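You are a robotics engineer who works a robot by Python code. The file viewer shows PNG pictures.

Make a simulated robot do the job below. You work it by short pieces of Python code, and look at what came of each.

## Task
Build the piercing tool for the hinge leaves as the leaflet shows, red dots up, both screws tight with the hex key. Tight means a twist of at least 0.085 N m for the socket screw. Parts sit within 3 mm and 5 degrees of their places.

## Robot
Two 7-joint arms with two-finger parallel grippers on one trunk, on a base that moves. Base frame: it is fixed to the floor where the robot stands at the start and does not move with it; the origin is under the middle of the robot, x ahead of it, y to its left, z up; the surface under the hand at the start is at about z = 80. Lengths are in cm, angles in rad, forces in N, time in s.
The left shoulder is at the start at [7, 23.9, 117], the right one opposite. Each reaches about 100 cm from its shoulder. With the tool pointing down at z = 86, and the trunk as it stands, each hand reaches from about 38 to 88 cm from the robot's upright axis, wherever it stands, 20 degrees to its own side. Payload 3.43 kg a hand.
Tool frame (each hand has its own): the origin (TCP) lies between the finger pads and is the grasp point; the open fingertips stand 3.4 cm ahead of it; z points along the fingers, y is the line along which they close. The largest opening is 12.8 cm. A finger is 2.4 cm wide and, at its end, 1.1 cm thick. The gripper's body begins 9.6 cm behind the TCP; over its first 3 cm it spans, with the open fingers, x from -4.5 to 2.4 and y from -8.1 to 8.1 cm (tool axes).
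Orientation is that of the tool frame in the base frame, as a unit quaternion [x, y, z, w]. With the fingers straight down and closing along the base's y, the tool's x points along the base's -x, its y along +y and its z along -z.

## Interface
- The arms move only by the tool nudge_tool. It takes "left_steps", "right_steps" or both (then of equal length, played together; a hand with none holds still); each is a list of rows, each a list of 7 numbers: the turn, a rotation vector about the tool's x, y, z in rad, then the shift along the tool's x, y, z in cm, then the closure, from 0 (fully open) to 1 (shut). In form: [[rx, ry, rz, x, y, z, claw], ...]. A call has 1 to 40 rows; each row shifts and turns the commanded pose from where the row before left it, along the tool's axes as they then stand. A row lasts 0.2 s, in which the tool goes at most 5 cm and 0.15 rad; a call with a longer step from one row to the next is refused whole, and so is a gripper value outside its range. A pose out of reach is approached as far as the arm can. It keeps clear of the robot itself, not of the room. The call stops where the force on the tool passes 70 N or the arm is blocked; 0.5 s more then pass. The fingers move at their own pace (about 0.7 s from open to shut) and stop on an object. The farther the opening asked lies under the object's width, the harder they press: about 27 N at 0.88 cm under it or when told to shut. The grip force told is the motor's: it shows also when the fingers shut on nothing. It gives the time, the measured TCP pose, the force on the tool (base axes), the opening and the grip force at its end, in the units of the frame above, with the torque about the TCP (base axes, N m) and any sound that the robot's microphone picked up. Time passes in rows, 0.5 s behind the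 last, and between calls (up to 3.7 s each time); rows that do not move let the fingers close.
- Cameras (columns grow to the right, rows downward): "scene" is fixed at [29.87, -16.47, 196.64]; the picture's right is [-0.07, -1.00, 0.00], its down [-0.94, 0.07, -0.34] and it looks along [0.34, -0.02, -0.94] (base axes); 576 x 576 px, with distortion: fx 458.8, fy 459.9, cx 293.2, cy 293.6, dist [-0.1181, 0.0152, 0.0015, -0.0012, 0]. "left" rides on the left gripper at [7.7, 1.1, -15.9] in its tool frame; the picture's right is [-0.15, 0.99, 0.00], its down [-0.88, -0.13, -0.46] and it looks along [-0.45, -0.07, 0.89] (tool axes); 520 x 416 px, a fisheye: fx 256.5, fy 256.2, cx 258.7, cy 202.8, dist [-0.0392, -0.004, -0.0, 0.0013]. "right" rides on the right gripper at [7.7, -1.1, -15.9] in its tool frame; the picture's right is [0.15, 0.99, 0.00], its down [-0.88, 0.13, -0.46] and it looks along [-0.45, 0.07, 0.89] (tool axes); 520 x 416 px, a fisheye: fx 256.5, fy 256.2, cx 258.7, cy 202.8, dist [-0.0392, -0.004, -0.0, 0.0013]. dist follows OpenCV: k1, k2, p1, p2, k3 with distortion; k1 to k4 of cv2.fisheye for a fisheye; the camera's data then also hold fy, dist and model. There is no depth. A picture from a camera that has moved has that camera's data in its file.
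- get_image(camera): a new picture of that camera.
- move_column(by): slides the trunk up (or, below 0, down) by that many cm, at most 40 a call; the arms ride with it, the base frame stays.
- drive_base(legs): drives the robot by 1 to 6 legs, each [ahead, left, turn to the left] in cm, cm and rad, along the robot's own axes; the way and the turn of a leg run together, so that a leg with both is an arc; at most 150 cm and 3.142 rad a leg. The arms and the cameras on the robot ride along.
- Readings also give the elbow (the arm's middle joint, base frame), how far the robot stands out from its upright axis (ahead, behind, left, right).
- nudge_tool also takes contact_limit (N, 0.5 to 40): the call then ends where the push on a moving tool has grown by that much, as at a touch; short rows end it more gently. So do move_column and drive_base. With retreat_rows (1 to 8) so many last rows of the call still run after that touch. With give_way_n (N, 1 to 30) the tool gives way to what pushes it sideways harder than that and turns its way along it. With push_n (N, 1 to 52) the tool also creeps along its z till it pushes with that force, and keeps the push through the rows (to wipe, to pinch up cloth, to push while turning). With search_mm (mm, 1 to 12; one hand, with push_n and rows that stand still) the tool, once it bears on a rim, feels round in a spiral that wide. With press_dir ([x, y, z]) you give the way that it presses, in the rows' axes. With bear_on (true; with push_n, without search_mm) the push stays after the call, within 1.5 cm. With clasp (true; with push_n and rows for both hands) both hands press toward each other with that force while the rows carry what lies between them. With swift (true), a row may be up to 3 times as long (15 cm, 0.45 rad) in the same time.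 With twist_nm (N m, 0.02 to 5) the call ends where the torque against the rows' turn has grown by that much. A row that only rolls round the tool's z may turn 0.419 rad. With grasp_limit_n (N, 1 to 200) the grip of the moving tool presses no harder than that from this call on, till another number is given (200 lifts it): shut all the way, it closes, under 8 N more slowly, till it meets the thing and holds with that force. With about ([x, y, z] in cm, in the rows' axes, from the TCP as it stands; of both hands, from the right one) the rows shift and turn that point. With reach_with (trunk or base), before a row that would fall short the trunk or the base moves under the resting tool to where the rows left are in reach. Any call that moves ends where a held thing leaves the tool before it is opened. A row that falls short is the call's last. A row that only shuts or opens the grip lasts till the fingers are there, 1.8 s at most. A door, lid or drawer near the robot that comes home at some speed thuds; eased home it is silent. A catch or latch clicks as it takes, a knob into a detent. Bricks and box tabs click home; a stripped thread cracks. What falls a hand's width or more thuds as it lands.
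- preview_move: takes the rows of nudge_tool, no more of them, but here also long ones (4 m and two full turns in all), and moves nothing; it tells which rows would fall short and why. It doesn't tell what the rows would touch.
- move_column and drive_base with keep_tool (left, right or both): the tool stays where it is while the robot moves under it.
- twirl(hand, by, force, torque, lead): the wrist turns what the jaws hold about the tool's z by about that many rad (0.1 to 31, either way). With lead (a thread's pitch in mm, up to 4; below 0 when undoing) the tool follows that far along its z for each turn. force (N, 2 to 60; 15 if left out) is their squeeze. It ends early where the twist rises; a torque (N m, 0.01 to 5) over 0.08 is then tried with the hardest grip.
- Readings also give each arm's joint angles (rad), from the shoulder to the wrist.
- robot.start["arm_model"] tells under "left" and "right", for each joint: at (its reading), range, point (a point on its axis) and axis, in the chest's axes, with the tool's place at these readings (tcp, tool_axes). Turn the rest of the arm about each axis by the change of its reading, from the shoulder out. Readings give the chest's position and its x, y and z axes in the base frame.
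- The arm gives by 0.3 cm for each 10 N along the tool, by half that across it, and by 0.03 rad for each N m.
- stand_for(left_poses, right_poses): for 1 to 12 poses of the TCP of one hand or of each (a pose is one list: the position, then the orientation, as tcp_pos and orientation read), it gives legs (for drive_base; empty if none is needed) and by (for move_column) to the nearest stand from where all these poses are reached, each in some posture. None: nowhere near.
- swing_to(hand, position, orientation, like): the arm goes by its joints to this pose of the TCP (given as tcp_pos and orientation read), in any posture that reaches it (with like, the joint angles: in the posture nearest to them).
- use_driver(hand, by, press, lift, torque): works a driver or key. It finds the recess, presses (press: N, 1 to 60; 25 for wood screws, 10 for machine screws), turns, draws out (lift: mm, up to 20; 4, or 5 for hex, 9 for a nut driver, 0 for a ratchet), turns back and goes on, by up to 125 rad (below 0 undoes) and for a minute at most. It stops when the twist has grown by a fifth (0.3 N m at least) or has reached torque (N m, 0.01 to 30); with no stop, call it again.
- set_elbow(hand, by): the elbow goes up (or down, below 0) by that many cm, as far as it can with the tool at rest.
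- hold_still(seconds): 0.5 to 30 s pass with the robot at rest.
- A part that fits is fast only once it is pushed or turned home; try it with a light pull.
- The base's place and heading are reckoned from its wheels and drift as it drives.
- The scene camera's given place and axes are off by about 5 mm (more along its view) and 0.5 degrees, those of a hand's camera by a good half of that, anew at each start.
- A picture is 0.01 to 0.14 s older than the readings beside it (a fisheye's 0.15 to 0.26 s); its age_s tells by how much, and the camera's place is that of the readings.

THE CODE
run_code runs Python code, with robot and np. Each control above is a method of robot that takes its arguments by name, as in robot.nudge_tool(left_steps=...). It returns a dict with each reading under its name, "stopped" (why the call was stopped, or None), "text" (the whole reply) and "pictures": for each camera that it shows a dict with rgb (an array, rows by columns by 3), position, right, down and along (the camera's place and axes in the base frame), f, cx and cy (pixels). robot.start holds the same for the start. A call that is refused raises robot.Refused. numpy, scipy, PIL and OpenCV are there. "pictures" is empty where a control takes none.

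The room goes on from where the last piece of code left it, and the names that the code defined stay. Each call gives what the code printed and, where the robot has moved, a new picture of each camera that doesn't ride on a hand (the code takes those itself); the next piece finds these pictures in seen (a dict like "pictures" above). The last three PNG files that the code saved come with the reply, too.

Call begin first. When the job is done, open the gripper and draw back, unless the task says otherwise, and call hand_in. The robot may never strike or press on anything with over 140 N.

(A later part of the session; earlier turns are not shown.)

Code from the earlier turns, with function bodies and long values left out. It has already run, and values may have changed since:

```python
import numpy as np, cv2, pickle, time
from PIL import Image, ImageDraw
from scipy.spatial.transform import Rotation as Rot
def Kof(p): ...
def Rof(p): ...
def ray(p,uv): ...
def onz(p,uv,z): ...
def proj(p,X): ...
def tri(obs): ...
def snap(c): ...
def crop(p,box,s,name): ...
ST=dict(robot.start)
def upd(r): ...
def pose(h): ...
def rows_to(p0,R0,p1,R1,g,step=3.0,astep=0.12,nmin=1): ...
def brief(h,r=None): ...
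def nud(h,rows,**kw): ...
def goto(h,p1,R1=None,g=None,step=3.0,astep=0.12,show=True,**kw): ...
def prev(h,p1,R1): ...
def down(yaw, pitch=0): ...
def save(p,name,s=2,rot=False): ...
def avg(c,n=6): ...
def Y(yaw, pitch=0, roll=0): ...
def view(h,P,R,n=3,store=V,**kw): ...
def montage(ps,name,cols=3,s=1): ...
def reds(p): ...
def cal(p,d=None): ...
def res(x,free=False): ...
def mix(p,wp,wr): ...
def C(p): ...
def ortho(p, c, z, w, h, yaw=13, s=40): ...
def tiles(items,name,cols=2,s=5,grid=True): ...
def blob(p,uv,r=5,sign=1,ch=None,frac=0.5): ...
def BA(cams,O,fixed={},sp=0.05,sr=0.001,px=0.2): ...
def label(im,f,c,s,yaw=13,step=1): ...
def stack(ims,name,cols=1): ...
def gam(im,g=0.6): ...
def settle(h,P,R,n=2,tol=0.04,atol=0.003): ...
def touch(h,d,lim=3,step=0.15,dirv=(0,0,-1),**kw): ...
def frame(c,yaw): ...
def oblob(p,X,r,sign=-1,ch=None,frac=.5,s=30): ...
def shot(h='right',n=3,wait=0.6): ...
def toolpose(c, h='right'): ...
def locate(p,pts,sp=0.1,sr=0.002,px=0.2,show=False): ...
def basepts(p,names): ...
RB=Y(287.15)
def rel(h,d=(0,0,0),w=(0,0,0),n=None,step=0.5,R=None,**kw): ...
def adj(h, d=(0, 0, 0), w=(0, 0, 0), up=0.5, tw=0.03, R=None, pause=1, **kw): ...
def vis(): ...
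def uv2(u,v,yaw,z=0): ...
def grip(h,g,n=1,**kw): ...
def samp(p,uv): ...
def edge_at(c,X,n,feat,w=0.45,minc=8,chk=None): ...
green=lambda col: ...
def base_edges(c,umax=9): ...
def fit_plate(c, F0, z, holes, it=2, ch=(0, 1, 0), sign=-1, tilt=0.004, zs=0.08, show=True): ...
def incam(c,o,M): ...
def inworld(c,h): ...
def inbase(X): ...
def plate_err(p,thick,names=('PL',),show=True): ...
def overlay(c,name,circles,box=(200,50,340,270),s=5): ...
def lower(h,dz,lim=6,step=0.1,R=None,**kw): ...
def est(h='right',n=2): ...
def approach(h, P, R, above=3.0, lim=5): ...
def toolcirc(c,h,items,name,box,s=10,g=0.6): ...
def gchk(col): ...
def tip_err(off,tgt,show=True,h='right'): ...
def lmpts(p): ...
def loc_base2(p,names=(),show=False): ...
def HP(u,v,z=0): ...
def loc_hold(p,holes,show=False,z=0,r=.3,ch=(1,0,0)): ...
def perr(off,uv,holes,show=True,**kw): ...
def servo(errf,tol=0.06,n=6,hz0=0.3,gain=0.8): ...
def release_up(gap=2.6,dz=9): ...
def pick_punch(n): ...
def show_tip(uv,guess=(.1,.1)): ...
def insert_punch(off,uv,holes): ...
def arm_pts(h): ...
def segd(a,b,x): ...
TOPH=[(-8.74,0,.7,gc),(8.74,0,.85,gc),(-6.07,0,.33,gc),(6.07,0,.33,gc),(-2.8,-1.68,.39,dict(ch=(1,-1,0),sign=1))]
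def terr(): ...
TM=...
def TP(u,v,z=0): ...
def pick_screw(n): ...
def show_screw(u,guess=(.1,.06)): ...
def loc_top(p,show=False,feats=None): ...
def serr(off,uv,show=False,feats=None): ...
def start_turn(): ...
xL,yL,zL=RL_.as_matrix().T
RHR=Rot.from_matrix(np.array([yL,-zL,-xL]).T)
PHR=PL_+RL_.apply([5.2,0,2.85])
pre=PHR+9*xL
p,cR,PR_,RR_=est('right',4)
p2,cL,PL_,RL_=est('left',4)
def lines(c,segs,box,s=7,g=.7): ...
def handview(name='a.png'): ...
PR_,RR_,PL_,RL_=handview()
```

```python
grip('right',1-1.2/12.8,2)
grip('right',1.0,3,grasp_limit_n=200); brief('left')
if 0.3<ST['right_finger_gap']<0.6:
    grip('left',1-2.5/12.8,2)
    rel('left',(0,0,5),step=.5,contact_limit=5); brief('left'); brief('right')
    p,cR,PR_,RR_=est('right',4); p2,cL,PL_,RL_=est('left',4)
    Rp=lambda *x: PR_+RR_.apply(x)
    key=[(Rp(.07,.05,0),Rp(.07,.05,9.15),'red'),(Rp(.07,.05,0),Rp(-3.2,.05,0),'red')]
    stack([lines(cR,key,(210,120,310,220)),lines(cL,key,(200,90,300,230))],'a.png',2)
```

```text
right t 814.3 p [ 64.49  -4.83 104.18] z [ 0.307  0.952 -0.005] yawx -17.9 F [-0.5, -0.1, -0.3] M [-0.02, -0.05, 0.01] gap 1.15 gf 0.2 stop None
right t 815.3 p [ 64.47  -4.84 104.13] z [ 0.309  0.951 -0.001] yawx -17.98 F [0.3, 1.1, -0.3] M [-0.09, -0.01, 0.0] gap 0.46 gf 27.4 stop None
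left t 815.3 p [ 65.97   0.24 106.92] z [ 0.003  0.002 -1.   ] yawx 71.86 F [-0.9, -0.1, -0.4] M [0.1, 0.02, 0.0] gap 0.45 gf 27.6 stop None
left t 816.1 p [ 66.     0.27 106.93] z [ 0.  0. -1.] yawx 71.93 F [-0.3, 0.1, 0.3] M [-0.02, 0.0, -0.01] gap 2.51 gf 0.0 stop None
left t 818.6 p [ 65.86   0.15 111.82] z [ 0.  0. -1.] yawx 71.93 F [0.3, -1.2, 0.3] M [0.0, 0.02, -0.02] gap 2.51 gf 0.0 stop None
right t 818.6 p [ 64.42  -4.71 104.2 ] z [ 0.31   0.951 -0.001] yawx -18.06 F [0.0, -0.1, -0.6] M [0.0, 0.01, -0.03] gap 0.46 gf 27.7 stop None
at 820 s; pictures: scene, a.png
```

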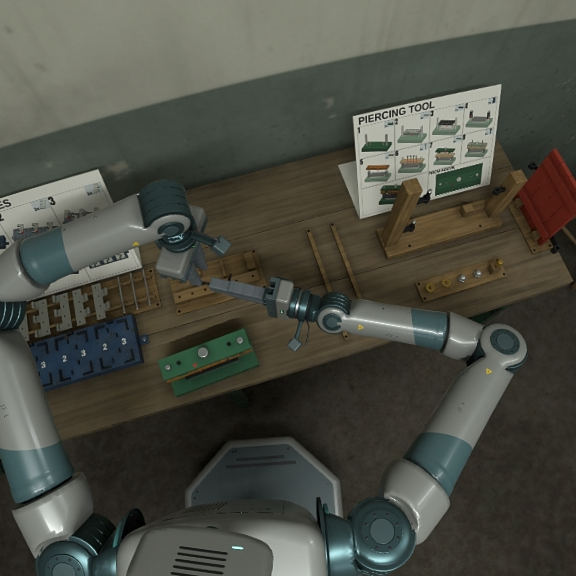

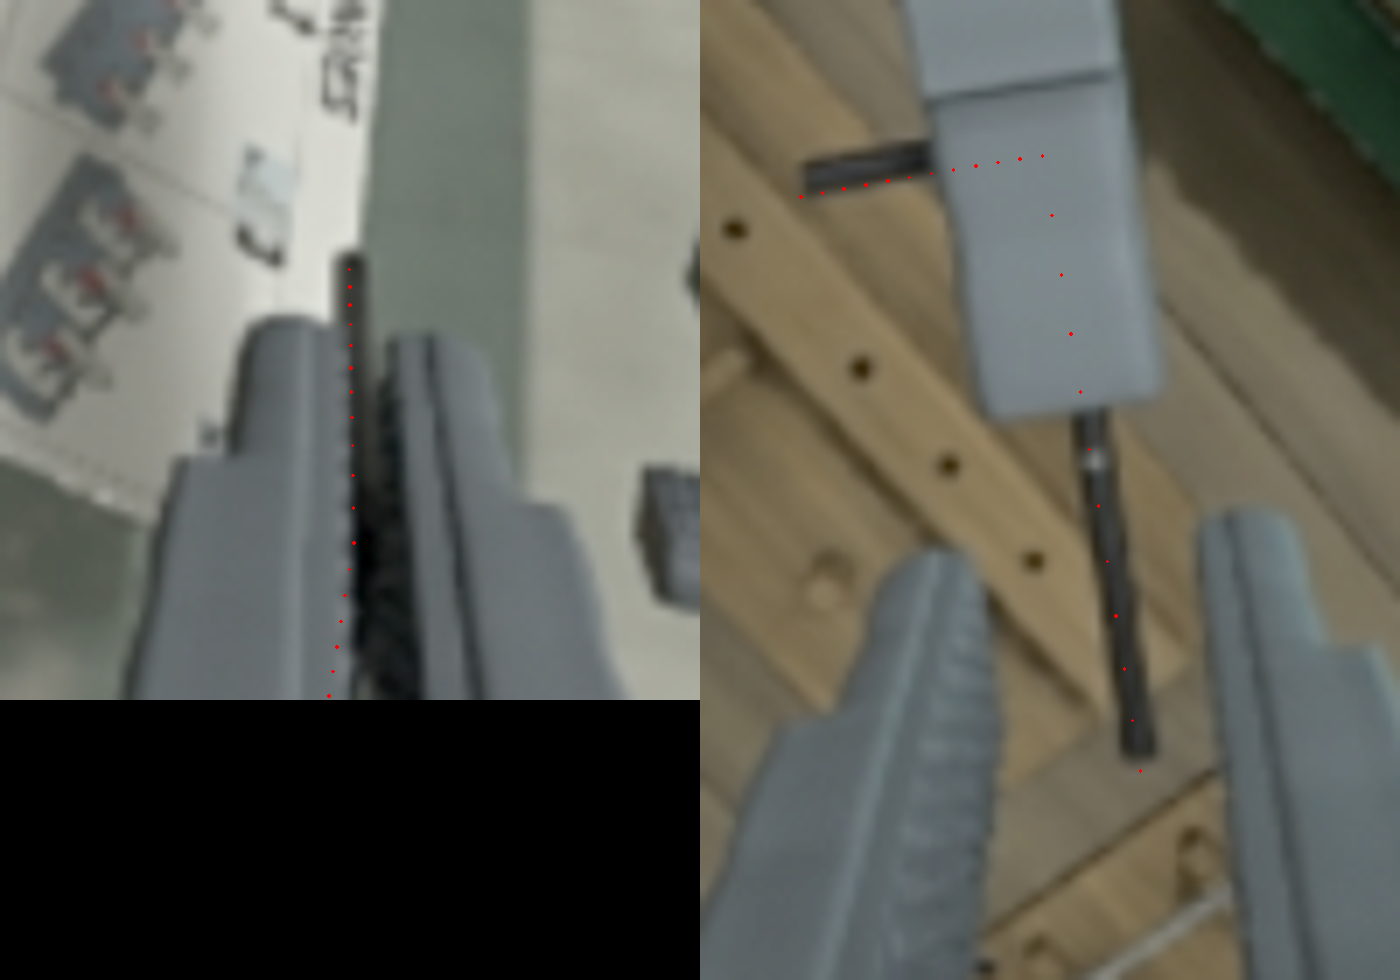

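```python
rel('left',(0,3,3),step=1)
goto('left',[56,32,114],Y(50),step=2.5)
print(prev('right',[58,-10,110],RB))
goto('right',[58,-10,110],RB,step=1.5,astep=.1); print(ST['right_joint angles'])
goto('right',TP(6.07,0,15),RB,step=1.5)
KOFF=np.array([.07,.05,9.0])
p=shot(n=4); c=loc_top(p,True,[TOPH[4]]); 
for u in (6.07,-6.07):
    b=oblob(c,TP(u,0,.87),.45,ch=(0,1,0)); print(u,TM.T@(b[0]-TP(u,0,.87)),b[1])
P,R=toolpose(c)
overlay(dict(c,rgb=gam(c['rgb'],.7)),'a.png',[(TP(6.07,0,.87),.43,'red'),(P+R.apply(KOFF),.23,'yellow')],box=(240,125,285,175),s=18); save(p,'b.png')
```

```text
left t 825.0 p [ 56.01  32.23 113.89] z [ 0.003 -0.005 -1.   ] yawx 50.05 F [-0.3, -0.3, -0.5] M [-0.04, 0.03, 0.0] gap 2.51 gf 0.0 stop None
right hand would fall short: row 8, 9, 10, 11, 12 (row 8: joint 3, 7 at its end (1 is at the shoulder); short by 0.8 cm and 0.14 rad; another posture of the arm reaches the last pose; with reach_with the robot looks for a place from which the rows are in reach)
right t 828.8 p [ 60.41  -7.78 107.45] z [ 0.366  0.5   -0.785] yawx -50.57 F [-0.5, -0.5, 0.3] M [0.03, -0.01, -0.01] gap 0.46 gf 27.0 stop None
[2.585, 0.298, -2.564, 2.286, 1.009, -0.134, -2.986]
right t 829.3 p [ 60.45  -7.59 107.4 ] z [ 0.37   0.496 -0.786] yawx -51.12 F [0.0, -0.4, -0.2] M [-0.02, -0.01, -0.01] gap 0.46 gf 26.5 stop None
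feats 1 [[-0.022, 0.153, 0.0]]
6.07 [ 0.073 -0.041  0.   ] 0.9965574970333758
-6.07 [ 0.255 -0.029  0.   ] 1.1870348616785635
at 830 s; pictures: scene, a.png, b.png
```

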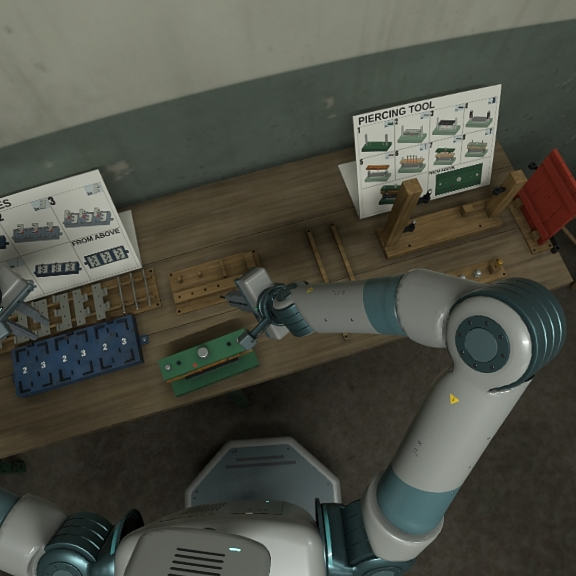

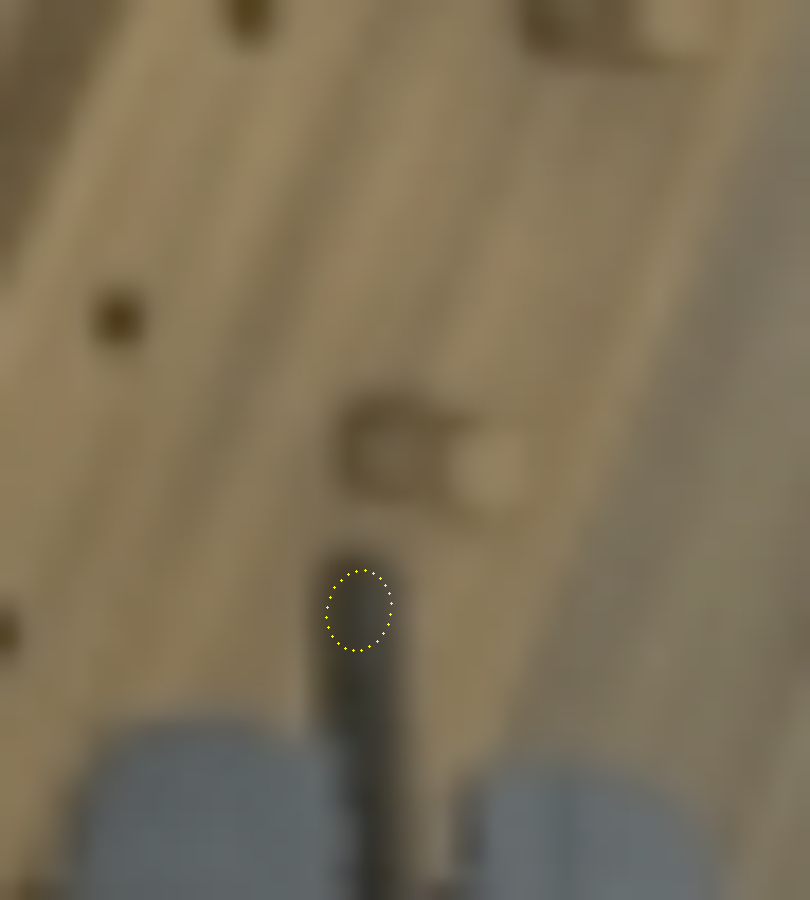

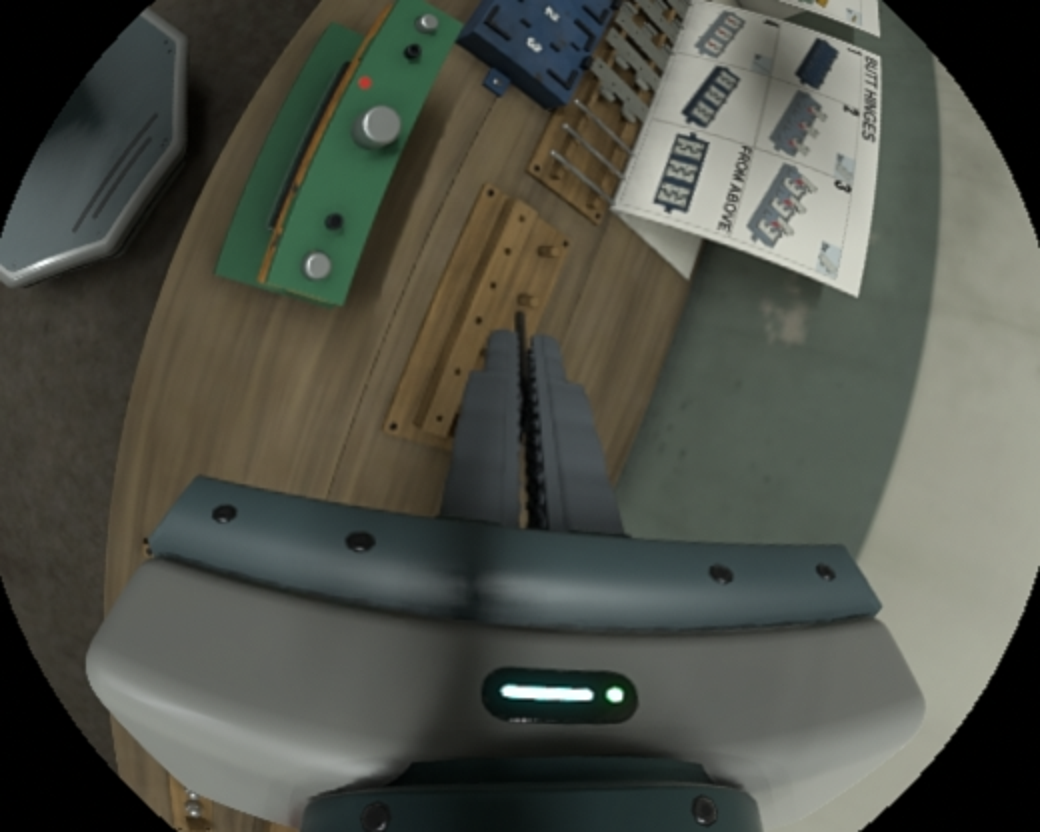

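```python
r=upd(robot.move_column(by=9)); brief('right'); brief('left')
try:
    r=upd(robot.swing_to(hand='right',position=[58,-16,118],orientation=RB.as_quat().tolist(),like=[1.75,0.6,-1.45,2.05,-1.33,1.75,-0.3])); print(r['text'])
except robot.Refused as e: print('refused',e)
```

```text
right t 831.6 p [ 60.45  -7.56 116.33] z [ 0.369  0.494 -0.787] yawx -51.14 F [0.5, 0.2, -0.3] M [-0.01, -0.03, 0.0] gap 0.46 gf 27.0 stop None
left t 831.6 p [ 56.13  32.13 122.8 ] z [ 0.003 -0.005 -1.   ] yawx 50.05 F [-0.3, -0.8, 0.1] M [-0.03, -0.01, -0.01] gap 2.51 gf 0.1 stop None
refused it found no way there; nothing moved
at 832 s; pictures: scene
```

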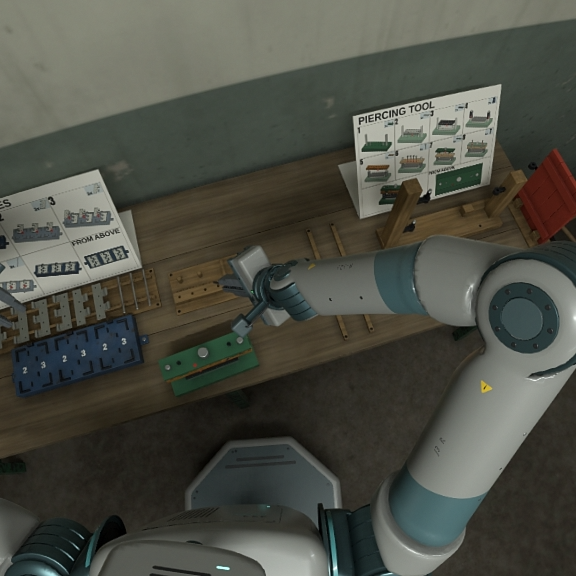

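```python
def fk(h,qq):
    m=robot.start['arm_model'][h]; q=np.array(qq)-m['at']; pts=np.array(m['point']+[m['tcp']],float); ax=np.array(m['axis'],float); T=np.array(m['tool_axes'],float)
    for i in range(7):
        Rr=Rot.from_rotvec(ax[i]/np.linalg.norm(ax[i])*q[i]); pts[i+1:]=pts[i]+Rr.apply(pts[i+1:]-pts[i]); T=Rr.apply(T)
        if i<6: ax[i+1:]=Rr.apply(ax[i+1:])
    A=np.array(ST['chest axes']); return np.array(ST['chest position'])+pts@A, Rot.from_matrix((T@A).T)
q0=np.array(ST['right_joint angles']); q1=np.array([1.75,0.6,-1.45,2.05,-1.33,1.75,-0.3])
print(q0)
way=[q0,np.array([2.3,.4,-2.2,2.2,-.3,0.15,-1.7]),np.array([2.0,.5,-1.8,2.1,-1.0,.8,-.9]),q1]
for a,b in zip(way[:-1],way[1:]):
    for t in np.linspace(0,1,4):
        P,R=fk('right',a+(b-a)*t); print(np.round(t,2),P[-1],R.apply([0,0,1]),'elbow',P[3])
```

```text
[ 2.583  0.295 -2.557  2.29   0.993 -0.147 -2.958]
0.0 [ 59.927  -7.694 116.488] [ 0.373  0.494 -0.785] elbow [ 39.384 -39.579 159.445]
0.33 [ 57.573  -1.79  117.707] [ 0.246  0.664 -0.706] elbow [ 42.091 -40.732 156.91 ]
0.67 [ 54.646   1.919 118.738] [ 0.097  0.755 -0.648] elbow [ 44.487 -41.906 154.161]
1.0 [ 52.638   3.651 119.205] [-0.015  0.779 -0.626] elbow [ 46.554 -43.102 151.234]
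0.0 [ 52.638   3.651 119.205] [-0.015  0.779 -0.626] elbow [ 46.554 -43.102 151.234]
0.33 [ 49.877   3.374 118.591] [-0.161  0.726 -0.669] elbow [ 48.41  -44.236 148.028]
0.67 [ 49.642   1.791 117.55 ] [-0.207  0.642 -0.739] elbow [ 49.886 -45.404 144.704]
1.0 [ 51.958  -0.504 116.39 ] [-0.153  0.554 -0.818] elbow [ 50.974 -46.608 141.301]
0.0 [ 51.958  -0.504 116.39 ] [-0.153  0.554 -0.818] elbow [ 50.974 -46.608 141.301]
0.33 [ 53.111  -5.783 114.686] [-0.133  0.367 -0.921] elbow [ 51.478 -47.849 138.418]
0.67 [ 55.293 -11.924 113.876] [-0.075  0.163 -0.984] elbow [ 51.694 -49.11  135.547]
1.0 [ 57.722 -18.8   114.112] [-0.01  -0.053 -0.999] elbow [ 51.624 -50.385 132.716]
at 832 s; pictures: none, as the robot has not moved
```

```python
def swing_q(h,q):
    P,R=fk(h,q)
    try:
        r=upd(robot.swing_to(hand=h,position=P[-1].tolist(),orientation=R.as_quat().tolist(),like=list(map(float,q)))); brief(h); print(ST[h+'_joint angles']); return True
    except robot.Refused as e: print('refused',e); return False
for q in way[1:]:
    if not swing_q('right',q): print('skip',q)
```

```text
right t 834.4 p [ 52.58   3.74 119.17] z [-0.014  0.779 -0.627] yawx -30.62 F [-1.0, -0.5, 0.2] M [0.04, 0.04, -0.02] gap 0.46 gf 26.7 stop None
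[2.314, 0.398, -2.203, 2.217, -0.293, 0.138, -1.698]
right t 836.3 p [ 52.1   -0.48 116.57] z [-0.153  0.551 -0.82 ] yawx -43.36 F [0.5, 0.8, -0.3] M [0.0, -0.03, 0.05] gap 0.46 gf 26.8 stop None
[1.981, 0.506, -1.759, 2.112, -1.028, 0.827, -0.86]
right t 838.5 p [ 57.7  -18.84 114.19] z [-0.014 -0.058 -0.998] yawx -78.1 F [0.5, 0.0, -0.8] M [0.02, -0.01, 0.01] gap 0.46 gf 28.0 stop None
[1.737, 0.599, -1.424, 2.066, -1.33, 1.772, -0.283]
at 838 s; pictures: scene
```

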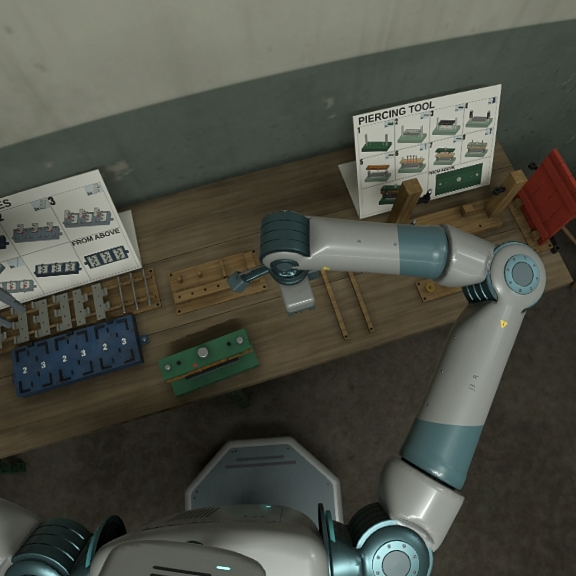

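```python
def safe(h,P,R,**kw):
    t=prev(h,P,R)
    if not t.startswith('every'): raise RuntimeError(t)
    return goto(h,P,R,**kw)
safe('right',TP(6.07,0,19),RB,step=2,show=False)
safe('right',TP(6.07,0,14),RB,step=1.5)
p=shot(n=4); c=loc_top(p,True,[TOPH[4]]); 
for u in (6.07,-6.07):
    b=oblob(c,TP(u,0,.87),.45,ch=(0,1,0)); print(u,TM.T@(b[0]-TP(u,0,.87)),b[1])
P,R=toolpose(c); print(TM.T@(P+R.apply(KOFF)-TP(6.07,0)))
overlay(dict(c,rgb=gam(c['rgb'],.7)),'a.png',[(TP(6.07,0,.87),.43,'red'),(P+R.apply(KOFF),.23,'yellow')],box=(240,125,285,175),s=18); save(p,'b.png')
```

```text
right t 841.7 p [ 54.63  -3.83 105.53] z [ 0.003  0.    -1.   ] yawx -72.91 F [1.1, -0.1, 0.2] M [0.02, -0.01, 0.02] gap 0.46 gf 26.7 stop None
feats 1 [[0.001, 0.049, 0.0]]
6.07 [-0.047  0.008 -0.   ] 0.9596752596712604
-6.07 [0.054 0.063 0.   ] 0.980817624014617
[ 0.106 -0.296  4.997]
at 842 s; pictures: scene, a.png, b.png
```

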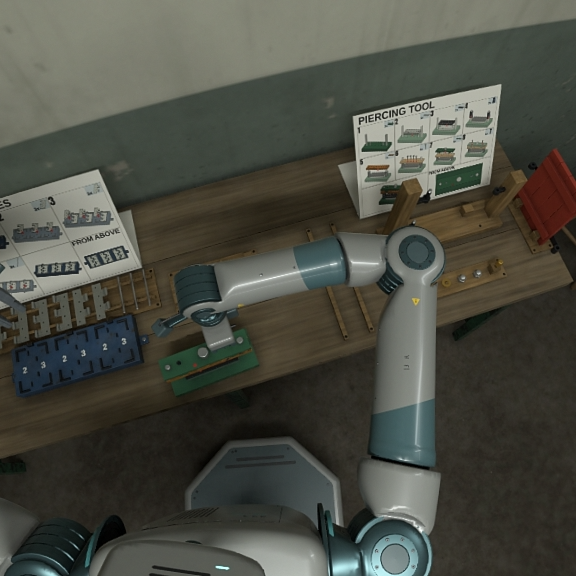

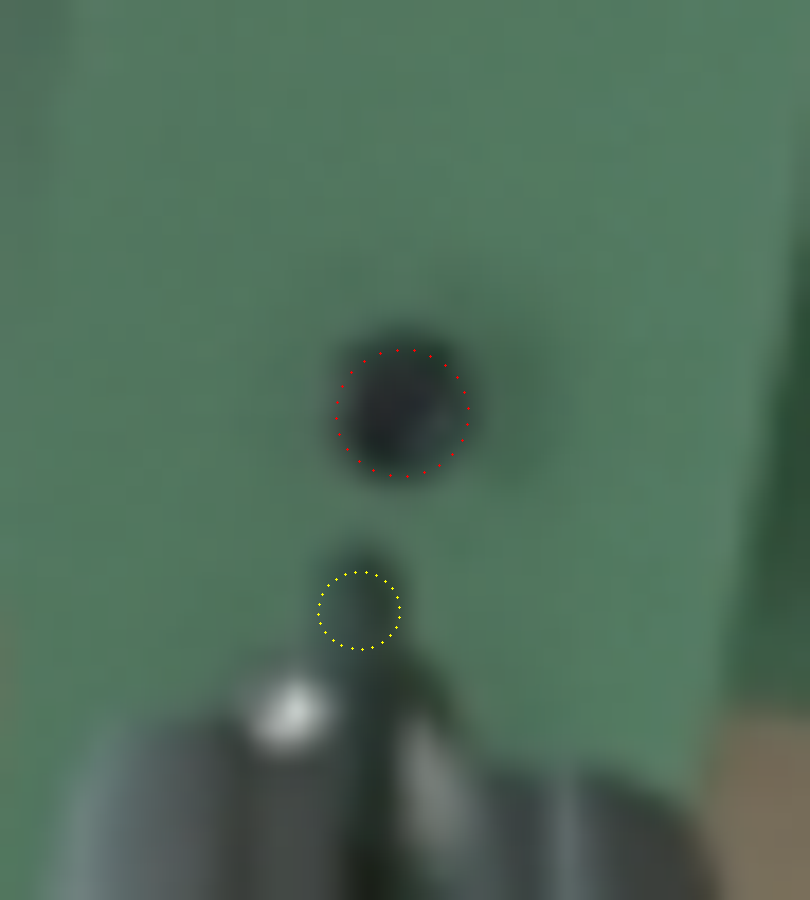

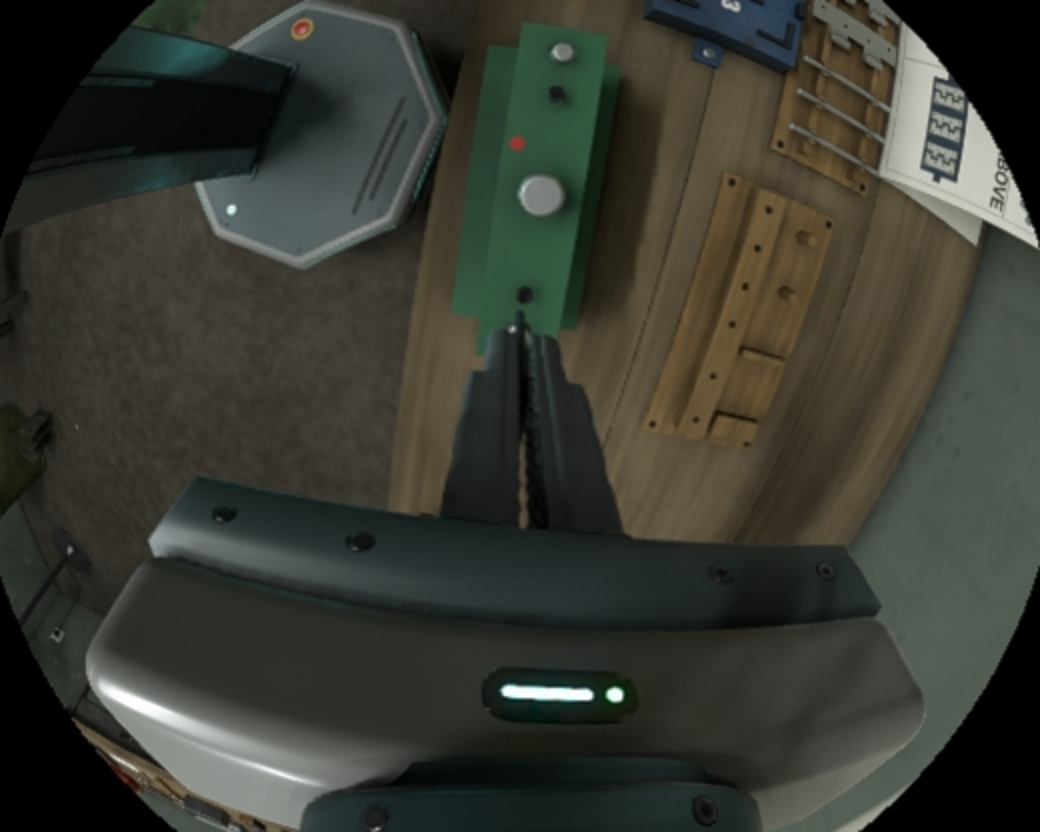

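```python
KOFF=np.array([.13,.05,9.05])
def kerr(uv,hh=.87):
    d,w,hz,c=serr(KOFF,uv,feats=[TOPH[4]]); return d,w,hz-hh,c
d,w,hz,c=kerr((6.07,0))
rel('right',d+[0,0,1.2-hz],w*.6,R=RB,step=.5)
d,w,hz,c=servo(lambda: kerr((6.07,0)),tol=.07,hz0=.55)
save(c,'a.png')
r=upd(robot.use_driver(hand='right',by=6.5,press=10,lift=5,torque=0.15)); print(r['text'])
p=shot(); save(p,'b.png')
```

```text
tip - hole [ 0.034 -0.285  4.909] tilt [0.    0.004 0.   ] F [0.3, -0.4, -0.2] M [0.02, 0.0, 0.0]
tip - hole [-0.069  0.105  2.19 ] tilt [0.002 0.001 0.   ] F [0.4, -0.2, 0.7] M [-0.04, 0.01, -0.01]
tip - hole [ 0.006 -0.     1.503] tilt [ 0.002 -0.     0.   ] F [0.5, 0.3, 0.2] M [0.02, -0.01, -0.02]
t: 890.4
left_tcp_pos: [56.09, 32.17, 122.78]
left_orientation: [-0.423, 0.906, -0.003, 0.0]
left_wrist_force: [-0.1, -0.4, 0.1]
left_moment: [-0.01, 0.0, 0.01]
left_finger_gap: 2.51
left_gripper_force: 0.0
left_joint angles: [2.026, 1.119, -1.538, 2.004, -1.196, 1.874, -1.323]
left_elbow: [34.62, 55.75, 135.22]
right_tcp_pos: [54.87, -3.53, 101.16]
right_orientation: [0.848, 0.53, -0.01, 0.005]
right_wrist_force: [-0.4, 1.0, 0.5]
right_moment: [0.07, 0.03, -0.01]
right_finger_gap: 0.46
right_gripper_force: 27.0
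right_joint angles: [1.417, 0.255, -1.415, 2.011, -1.646, 1.754, 0.625]
right_elbow: [56.87, -37.01, 119.69]
trunk travel left (down, up): [-73.3, 20.7]
robot x, y, heading: [7.99, -4.91, 0.004]
stands out: [56.1, 29.9, 68.7, 38.1]
chest position: [8.66, -4.81, 125.71]
chest axes: [[1.0, 0.0012, -0.0039], [-0.0012, 1.0, -0.0018], [0.0039, 0.0018, 1.0]]
turned: 6.475
at 891 s; pictures: scene, a.png, b.png
```

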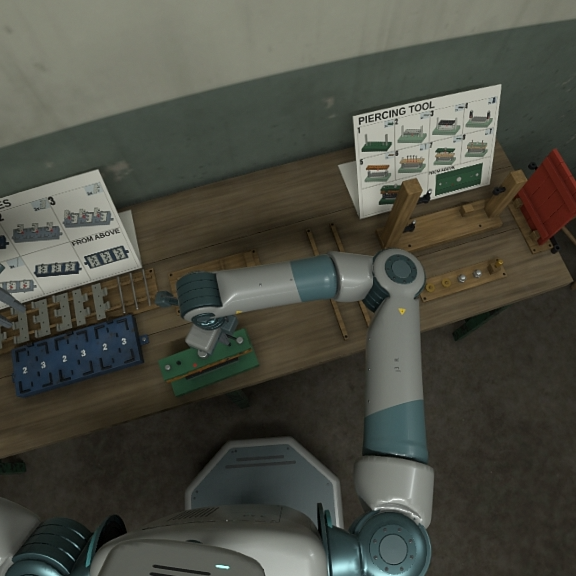

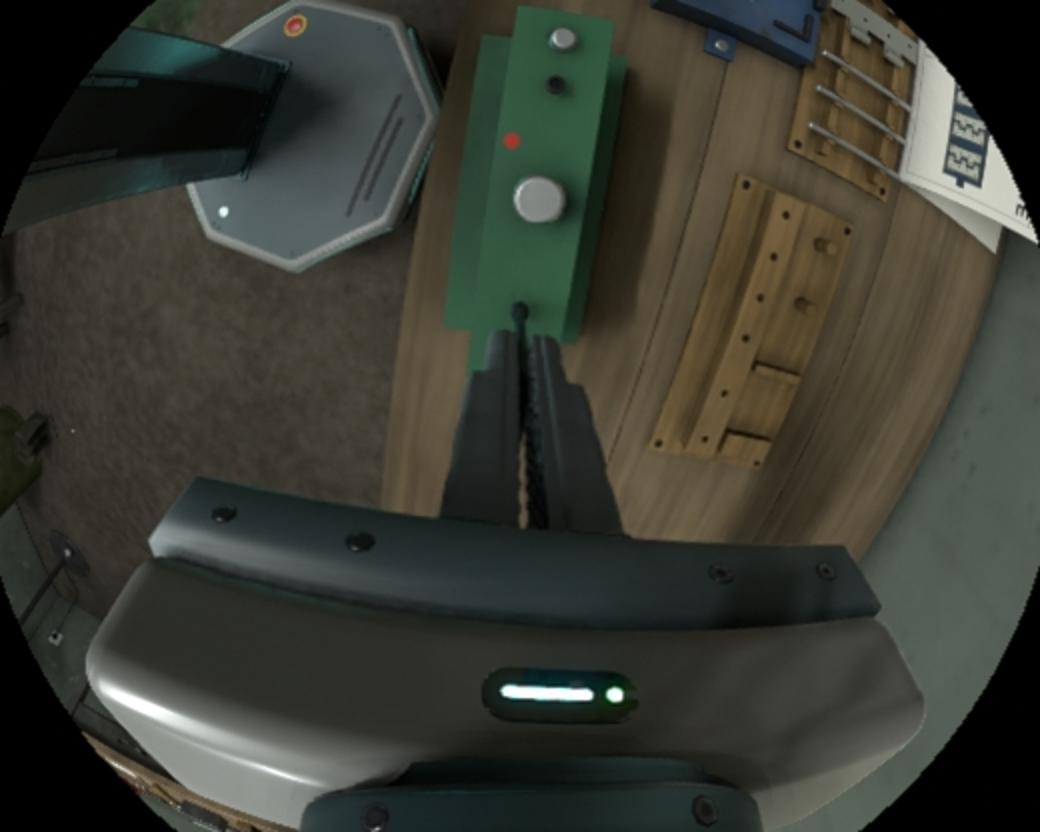

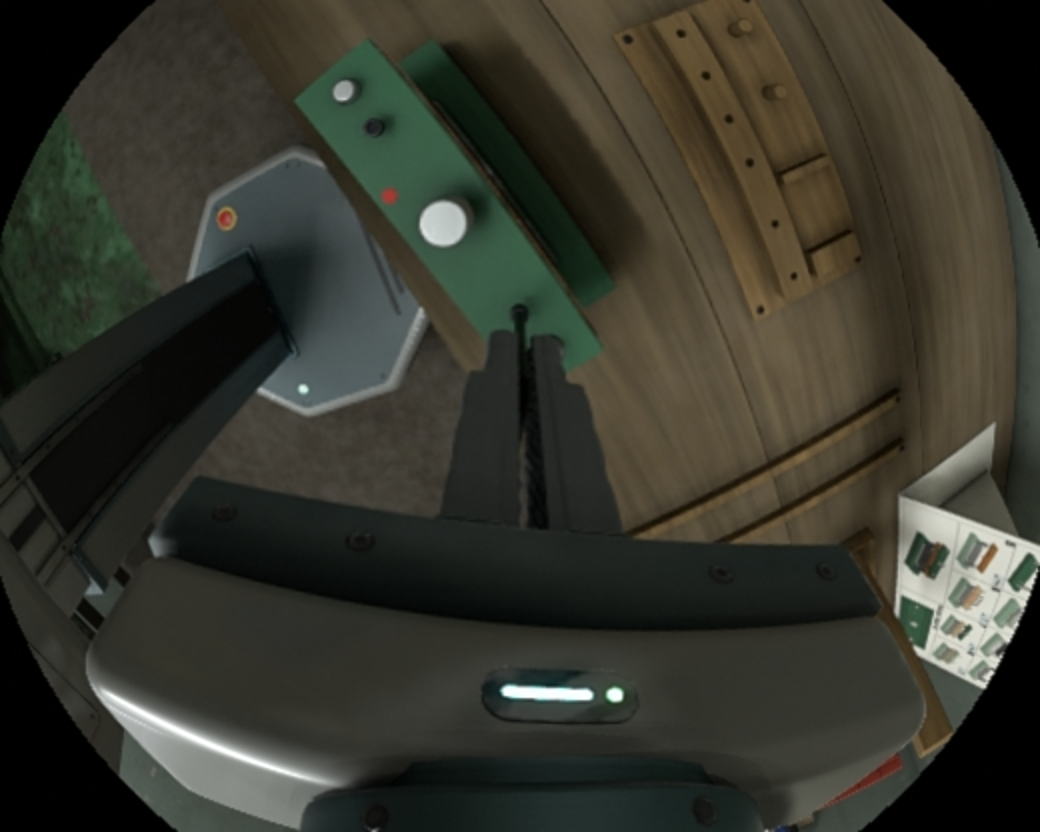

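```python
def reset_key(uv,hh):
    p,R=pose('right')
    r=nud('right',[[0,0,0,0,0,-.15,1]]*8,contact_limit=12); brief('right')
    P,R=pose('right'); tip=P+R.apply(KOFF)
    safe('right',tip+[0,0,.5]-RB.apply(KOFF),RB,astep=.14,show=False)
    d,w,hz,c=kerr(uv,hh)
    rel('right',d+[0,0,.8-hz],w*.6,R=RB,step=.5)
    return servo(lambda: kerr(uv,hh),tol=.08,hz0=.5)
def drive(by=40,tq=.15):
    t0=ST['t']; r=upd(robot.use_driver(hand='right',by=by,press=10,lift=5,torque=tq))
    print('dt',ST['t']-t0,r['text'].split('chest axes')[1].split('\n',1)[1]); brief('right'); return r
d,w,hz,c=reset_key((6.07,0),.8)
r=drive()
p=shot(); save(p,'b.png')
```

```text
right t 893.0 p [ 54.82  -3.55 102.61] z [-0.011 -0.024 -1.   ] yawx -115.99 F [-0.3, 0.3, 0.0] M [0.02, 0.02, 0.0] gap 0.46 gf 27.4 stop None
tip - hole [0.183 0.107 2.296] tilt [-0.002 -0.    -0.   ] F [-0.2, 0.7, 0.1] M [0.0, 0.0, -0.05]
tip - hole [-0.054 -0.037  1.579] tilt [-0.002  0.001  0.   ] F [-0.1, 0.4, -0.3] M [0.01, 0.01, 0.02]
dt 60.90000000000009 turned: 4.904
right t 957.7 p [ 54.73  -3.46 101.98] z [-0.022  0.011 -1.   ] yawx 137.54 F [0.1, -0.6, 0.2] M [0.02, 0.0, 0.01] gap 0.46 gf 27.3 stop None
at 958 s; pictures: scene, b.png
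```

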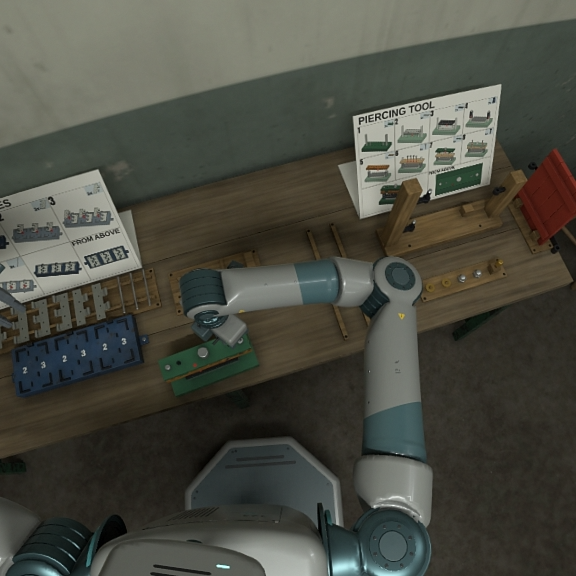

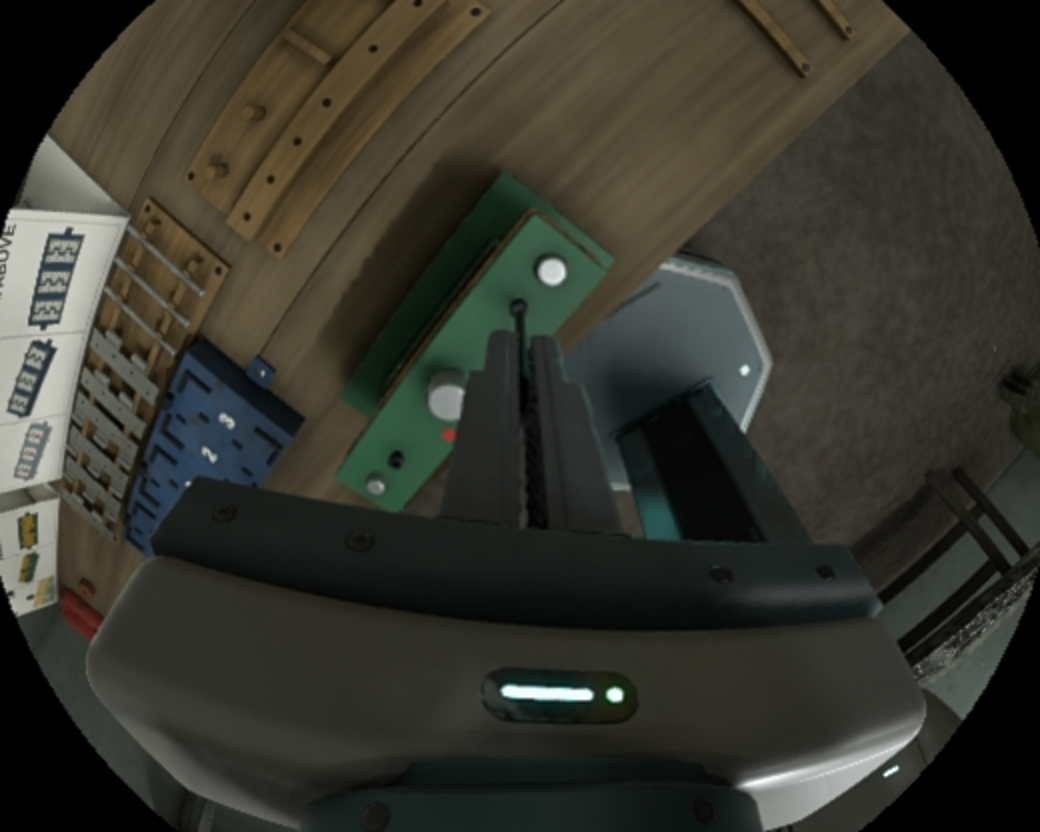

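```python
def reset_key(uv,hh):
    r=nud('right',[[0,0,0,0,0,-.15,1]]*8,contact_limit=12)
    if r['stopped']: brief('right'); raise RuntimeError('stuck')
    dq=-0.1-ST['right_joint angles'][6]; n=int(np.ceil(abs(dq)/.3))
    if n>1: nud('right',[[0,0,dq/n,0,0,0,1]]*n)
    P,R=pose('right'); tip=P+R.apply(KOFF)
    safe('right',tip+[0,0,.3]-RB.apply(KOFF),RB,astep=.14,show=False)
    d,w,hz,c=kerr(uv,hh)
    rel('right',d+[0,0,.7-hz],w*.6,R=RB,step=.5)
    return servo(lambda: kerr(uv,hh),tol=.08,hz0=.45)
d,w,hz,c=reset_key((6.07,0),.72)
P,R=toolpose(c)
overlay(dict(c,rgb=gam(c['rgb'],.7)),'a.png',[(TP(6.07,0,.72),.43,'red'),(P+R.apply(KOFF),.23,'yellow')],box=(240,135,285,180),s=18)
r=drive()
p=shot(); save(p,'b.png')
```

```text
tip - hole [-0.194 -0.169  2.807] tilt [ 0.005 -0.001  0.   ] F [0.7, 0.3, -0.1] M [0.0, 0.04, 0.02]
tip - hole [-0.165  0.073  1.469] tilt [ 0.005 -0.003  0.   ] F [0.8, -0.1, 0.6] M [-0.02, 0.0, 0.01]
tip - hole [0.035 0.004 1.102] tilt [ 0.006 -0.002  0.   ] F [-0.9, 1.0, -0.2] M [-0.04, 0.03, -0.01]
dt 49.299999999999955 turned: 3.997
stopped: the twist has grown
right t 1015.8 p [ 54.85  -3.49 100.88] z [-0.02  -0.008 -1.   ] yawx 179.77 F [-0.5, 0.4, 0.4] M [0.0, 0.03, -0.02] gap 0.46 gf 26.6 stop the twist has grown
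at 1016 s; pictures: scene, a.png, b.png
```

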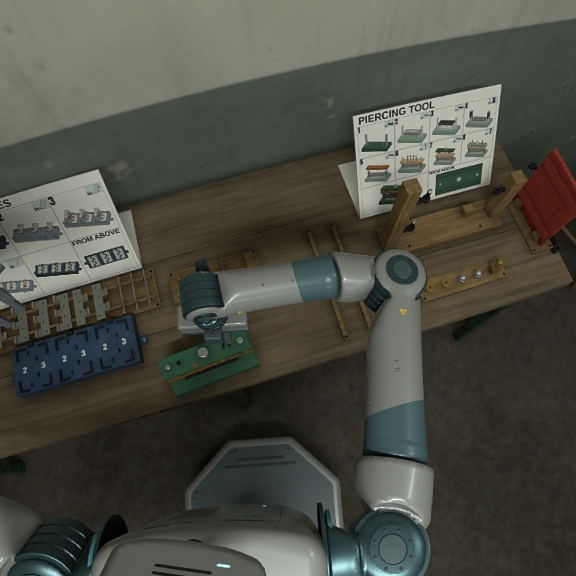

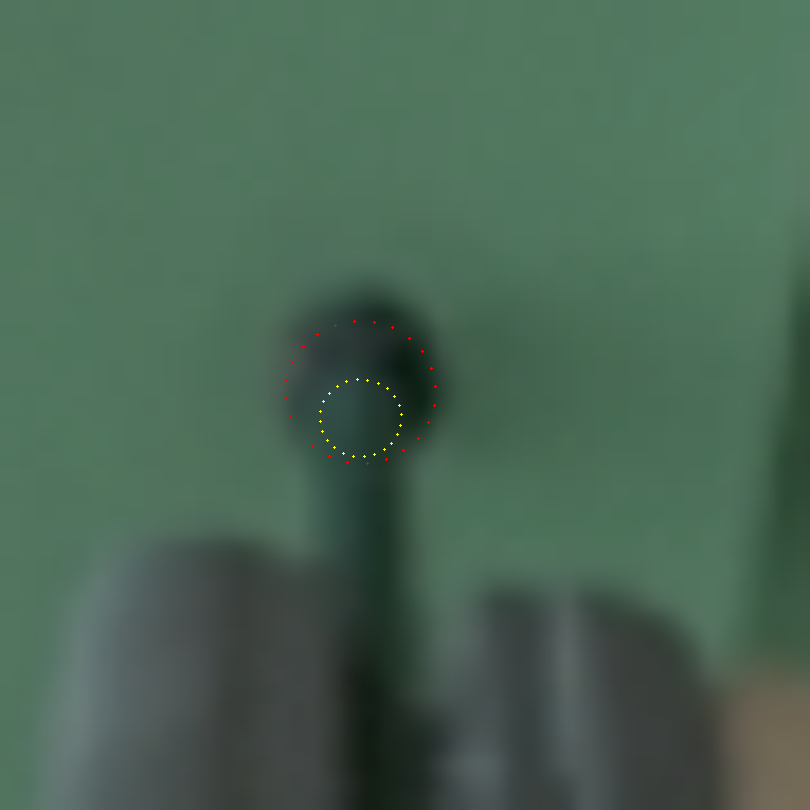

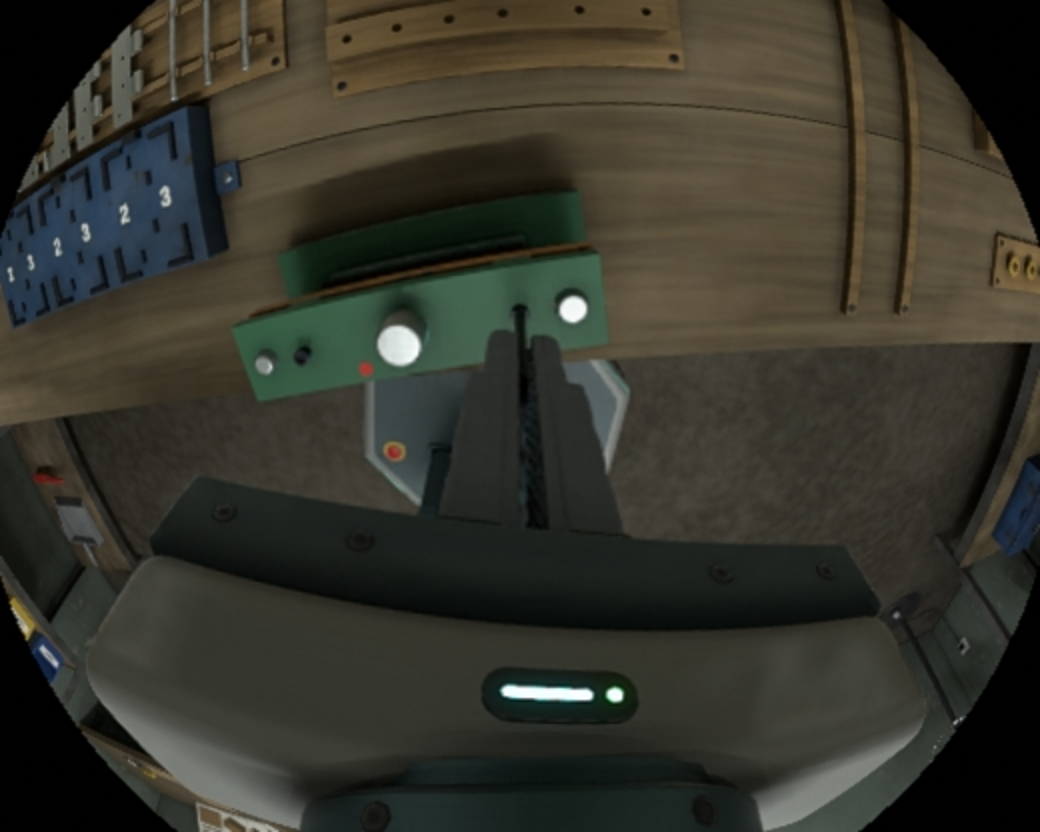

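```python
def mz(n=4):
    v=[]
    for i in range(n):
        upd(robot.hold_still(seconds=.5)); v.append(ST['right_moment']+ST['right_wrist_force'])
    v=np.mean(v,0); P,R=pose('right'); z=R.apply([0,0,1])
    Mtip=v[:3]-np.cross(R.apply(KOFF)/100,v[3:])
    return -Mtip@z,v
def twist_test(target=.125,step=.02,nmax=25):
    m,v=mz(); print('start',round(m,3),v); tot=0
    for k in range(nmax):
        r=nud('right',[[0,0,step,0,0,0,1]],about=KOFF.tolist()); tot+=step
        m,v=mz(2); print(round(tot,3),'Mz',round(m,3),'F',v[3:],'j7',ST['right_joint angles'][6],'gap',ST['right_finger_gap'],'z',ST['right_tcp_pos'][2],[l for l in r['text'].split('\n') if 'sound' in l])
        if m>target: break
    return m
r=nud('right',[[0,0,0,0,0,.05,1]]*3,contact_limit=4); brief('right')
m=twist_test()
```

```text
right t 1017.5 p [ 54.83  -3.48 100.88] z [-0.018 -0.008 -1.   ] yawx 179.77 F [0.2, 0.3, -0.6] M [-0.03, -0.02, -0.02] gap 0.46 gf 26.7 stop stopped in row 3 (right hand): the force on the tool changed by as much as was asked; the commanded pose now lies on the row's line, as far along as the tool got
start -0.008 [-0.02  -0.013 -0.007 -0.1    0.1   -0.65 ]
0.02 Mz 0.022 F [-1.8 -0.4 -0.5] j7 1.758 gap 0.46 z 100.88 []
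0.04 Mz 0.036 F [-1.6   0.4   2.45] j7 1.778 gap 0.46 z 100.88 []
0.06 Mz 0.105 F [-0.4   0.55 -0.35] j7 1.806 gap 0.46 z 100.88 []
0.08 Mz 0.054 F [-0.3   0.75 -0.15] j7 1.824 gap 0.46 z 100.88 []
0.1 Mz 0.064 F [ 0.05  0.65 -0.25] j7 1.847 gap 0.46 z 100.89 []
0.12 Mz 0.073 F [ 1.7  0.  -0.1] j7 1.868 gap 0.46 z 100.97 []
0.14 Mz 0.11 F [ 0.1  -0.4  -0.95] j7 1.887 gap 0.46 z 100.97 []
0.16 Mz 0.07 F [-0.15  0.15 -0.75] j7 1.904 gap 0.46 z 100.97 []
0.18 Mz 0.105 F [-0.4   0.45 -0.2 ] j7 1.927 gap 0.46 z 100.97 []
0.2 Mz 0.066 F [-1.3 -0.9 -1.2] j7 1.946 gap 0.46 z 100.97 []
0.22 Mz 0.101 F [-1.75  0.45 -0.8 ] j7 1.962 gap 0.46 z 100.99 []
0.24 Mz 0.061 F [-0.8  0.3 -0.3] j7 1.981 gap 0.46 z 100.99 []
0.26 Mz 0.105 F [-0.1  -0.4  -0.45] j7 2.005 gap 0.46 z 100.99 []
0.28 Mz 0.079 F [-0.1  -1.8   1.85] j7 2.021 gap 0.46 z 100.9 []
0.3 Mz 0.089 F [ 0.45 -1.45  2.8 ] j7 2.044 gap 0.46 z 100.9 []
0.32 Mz 0.074 F [ 1.2  -1.45  2.45] j7 2.07 gap 0.47 z 100.96 []
0.34 Mz 0.093 F [ 1.7  -0.65 -0.15] j7 2.089 gap 0.47 z 100.96 []
0.36 Mz 0.14 F [ 0.6  -1.2  -0.45] j7 2.107 gap 0.47 z 100.96 []
at 1047 s; pictures: scene
```

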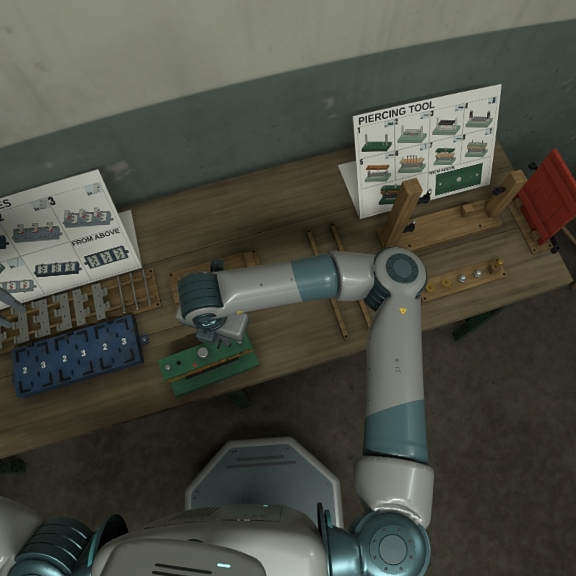

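```python
vals=[mz(1)[0] for _ in range(16)]; print(np.round(vals,3),np.mean(vals))
r=robot.hold_still(seconds=4); print(r['right_moment'],r['right_wrist_force'])
p=shot(n=4); save(p,'a.png')
tgt=TP(6.07,0,3)
# left camera: look from the back left, fingers well clear
zdir=np.array([-.45,-.72,-.53]); zdir/=np.linalg.norm(zdir)
xdir=np.array([0,0,1.])-zdir*zdir[2]; xdir/=np.linalg.norm(xdir)
for sgn in (1,-1):
    Rv=Rot.from_matrix(np.array([sgn*xdir,np.cross(zdir,sgn*xdir),zdir]).T)
    print(sgn,tgt-zdir*20,prev('left',tgt-zdir*20,Rv))
```

```text
[0.077 0.05  0.06  0.079 0.081 0.08  0.04  0.06  0.049 0.069 0.059 0.038 0.049 0.038 0.059 0.048] 0.05858887249516348
[0.01, -0.1, 0.1] [0.3, -0.2, -0.4]
1 [ 63.71   10.782 105.171] every row is in reach
-1 [ 63.71   10.782 105.171] left hand would fall short: row 14, 15, 16, 17, 18, 19, 20, 21 (row 14: joint 6, 7 at its end (1 is at the shoulder); short by 1.2 cm and 0.14 rad; another posture of the arm reaches the last pose; with reach_with the robot looks for a place from which the rows are in reach)
at 1060 s; pictures: scene, a.png
```

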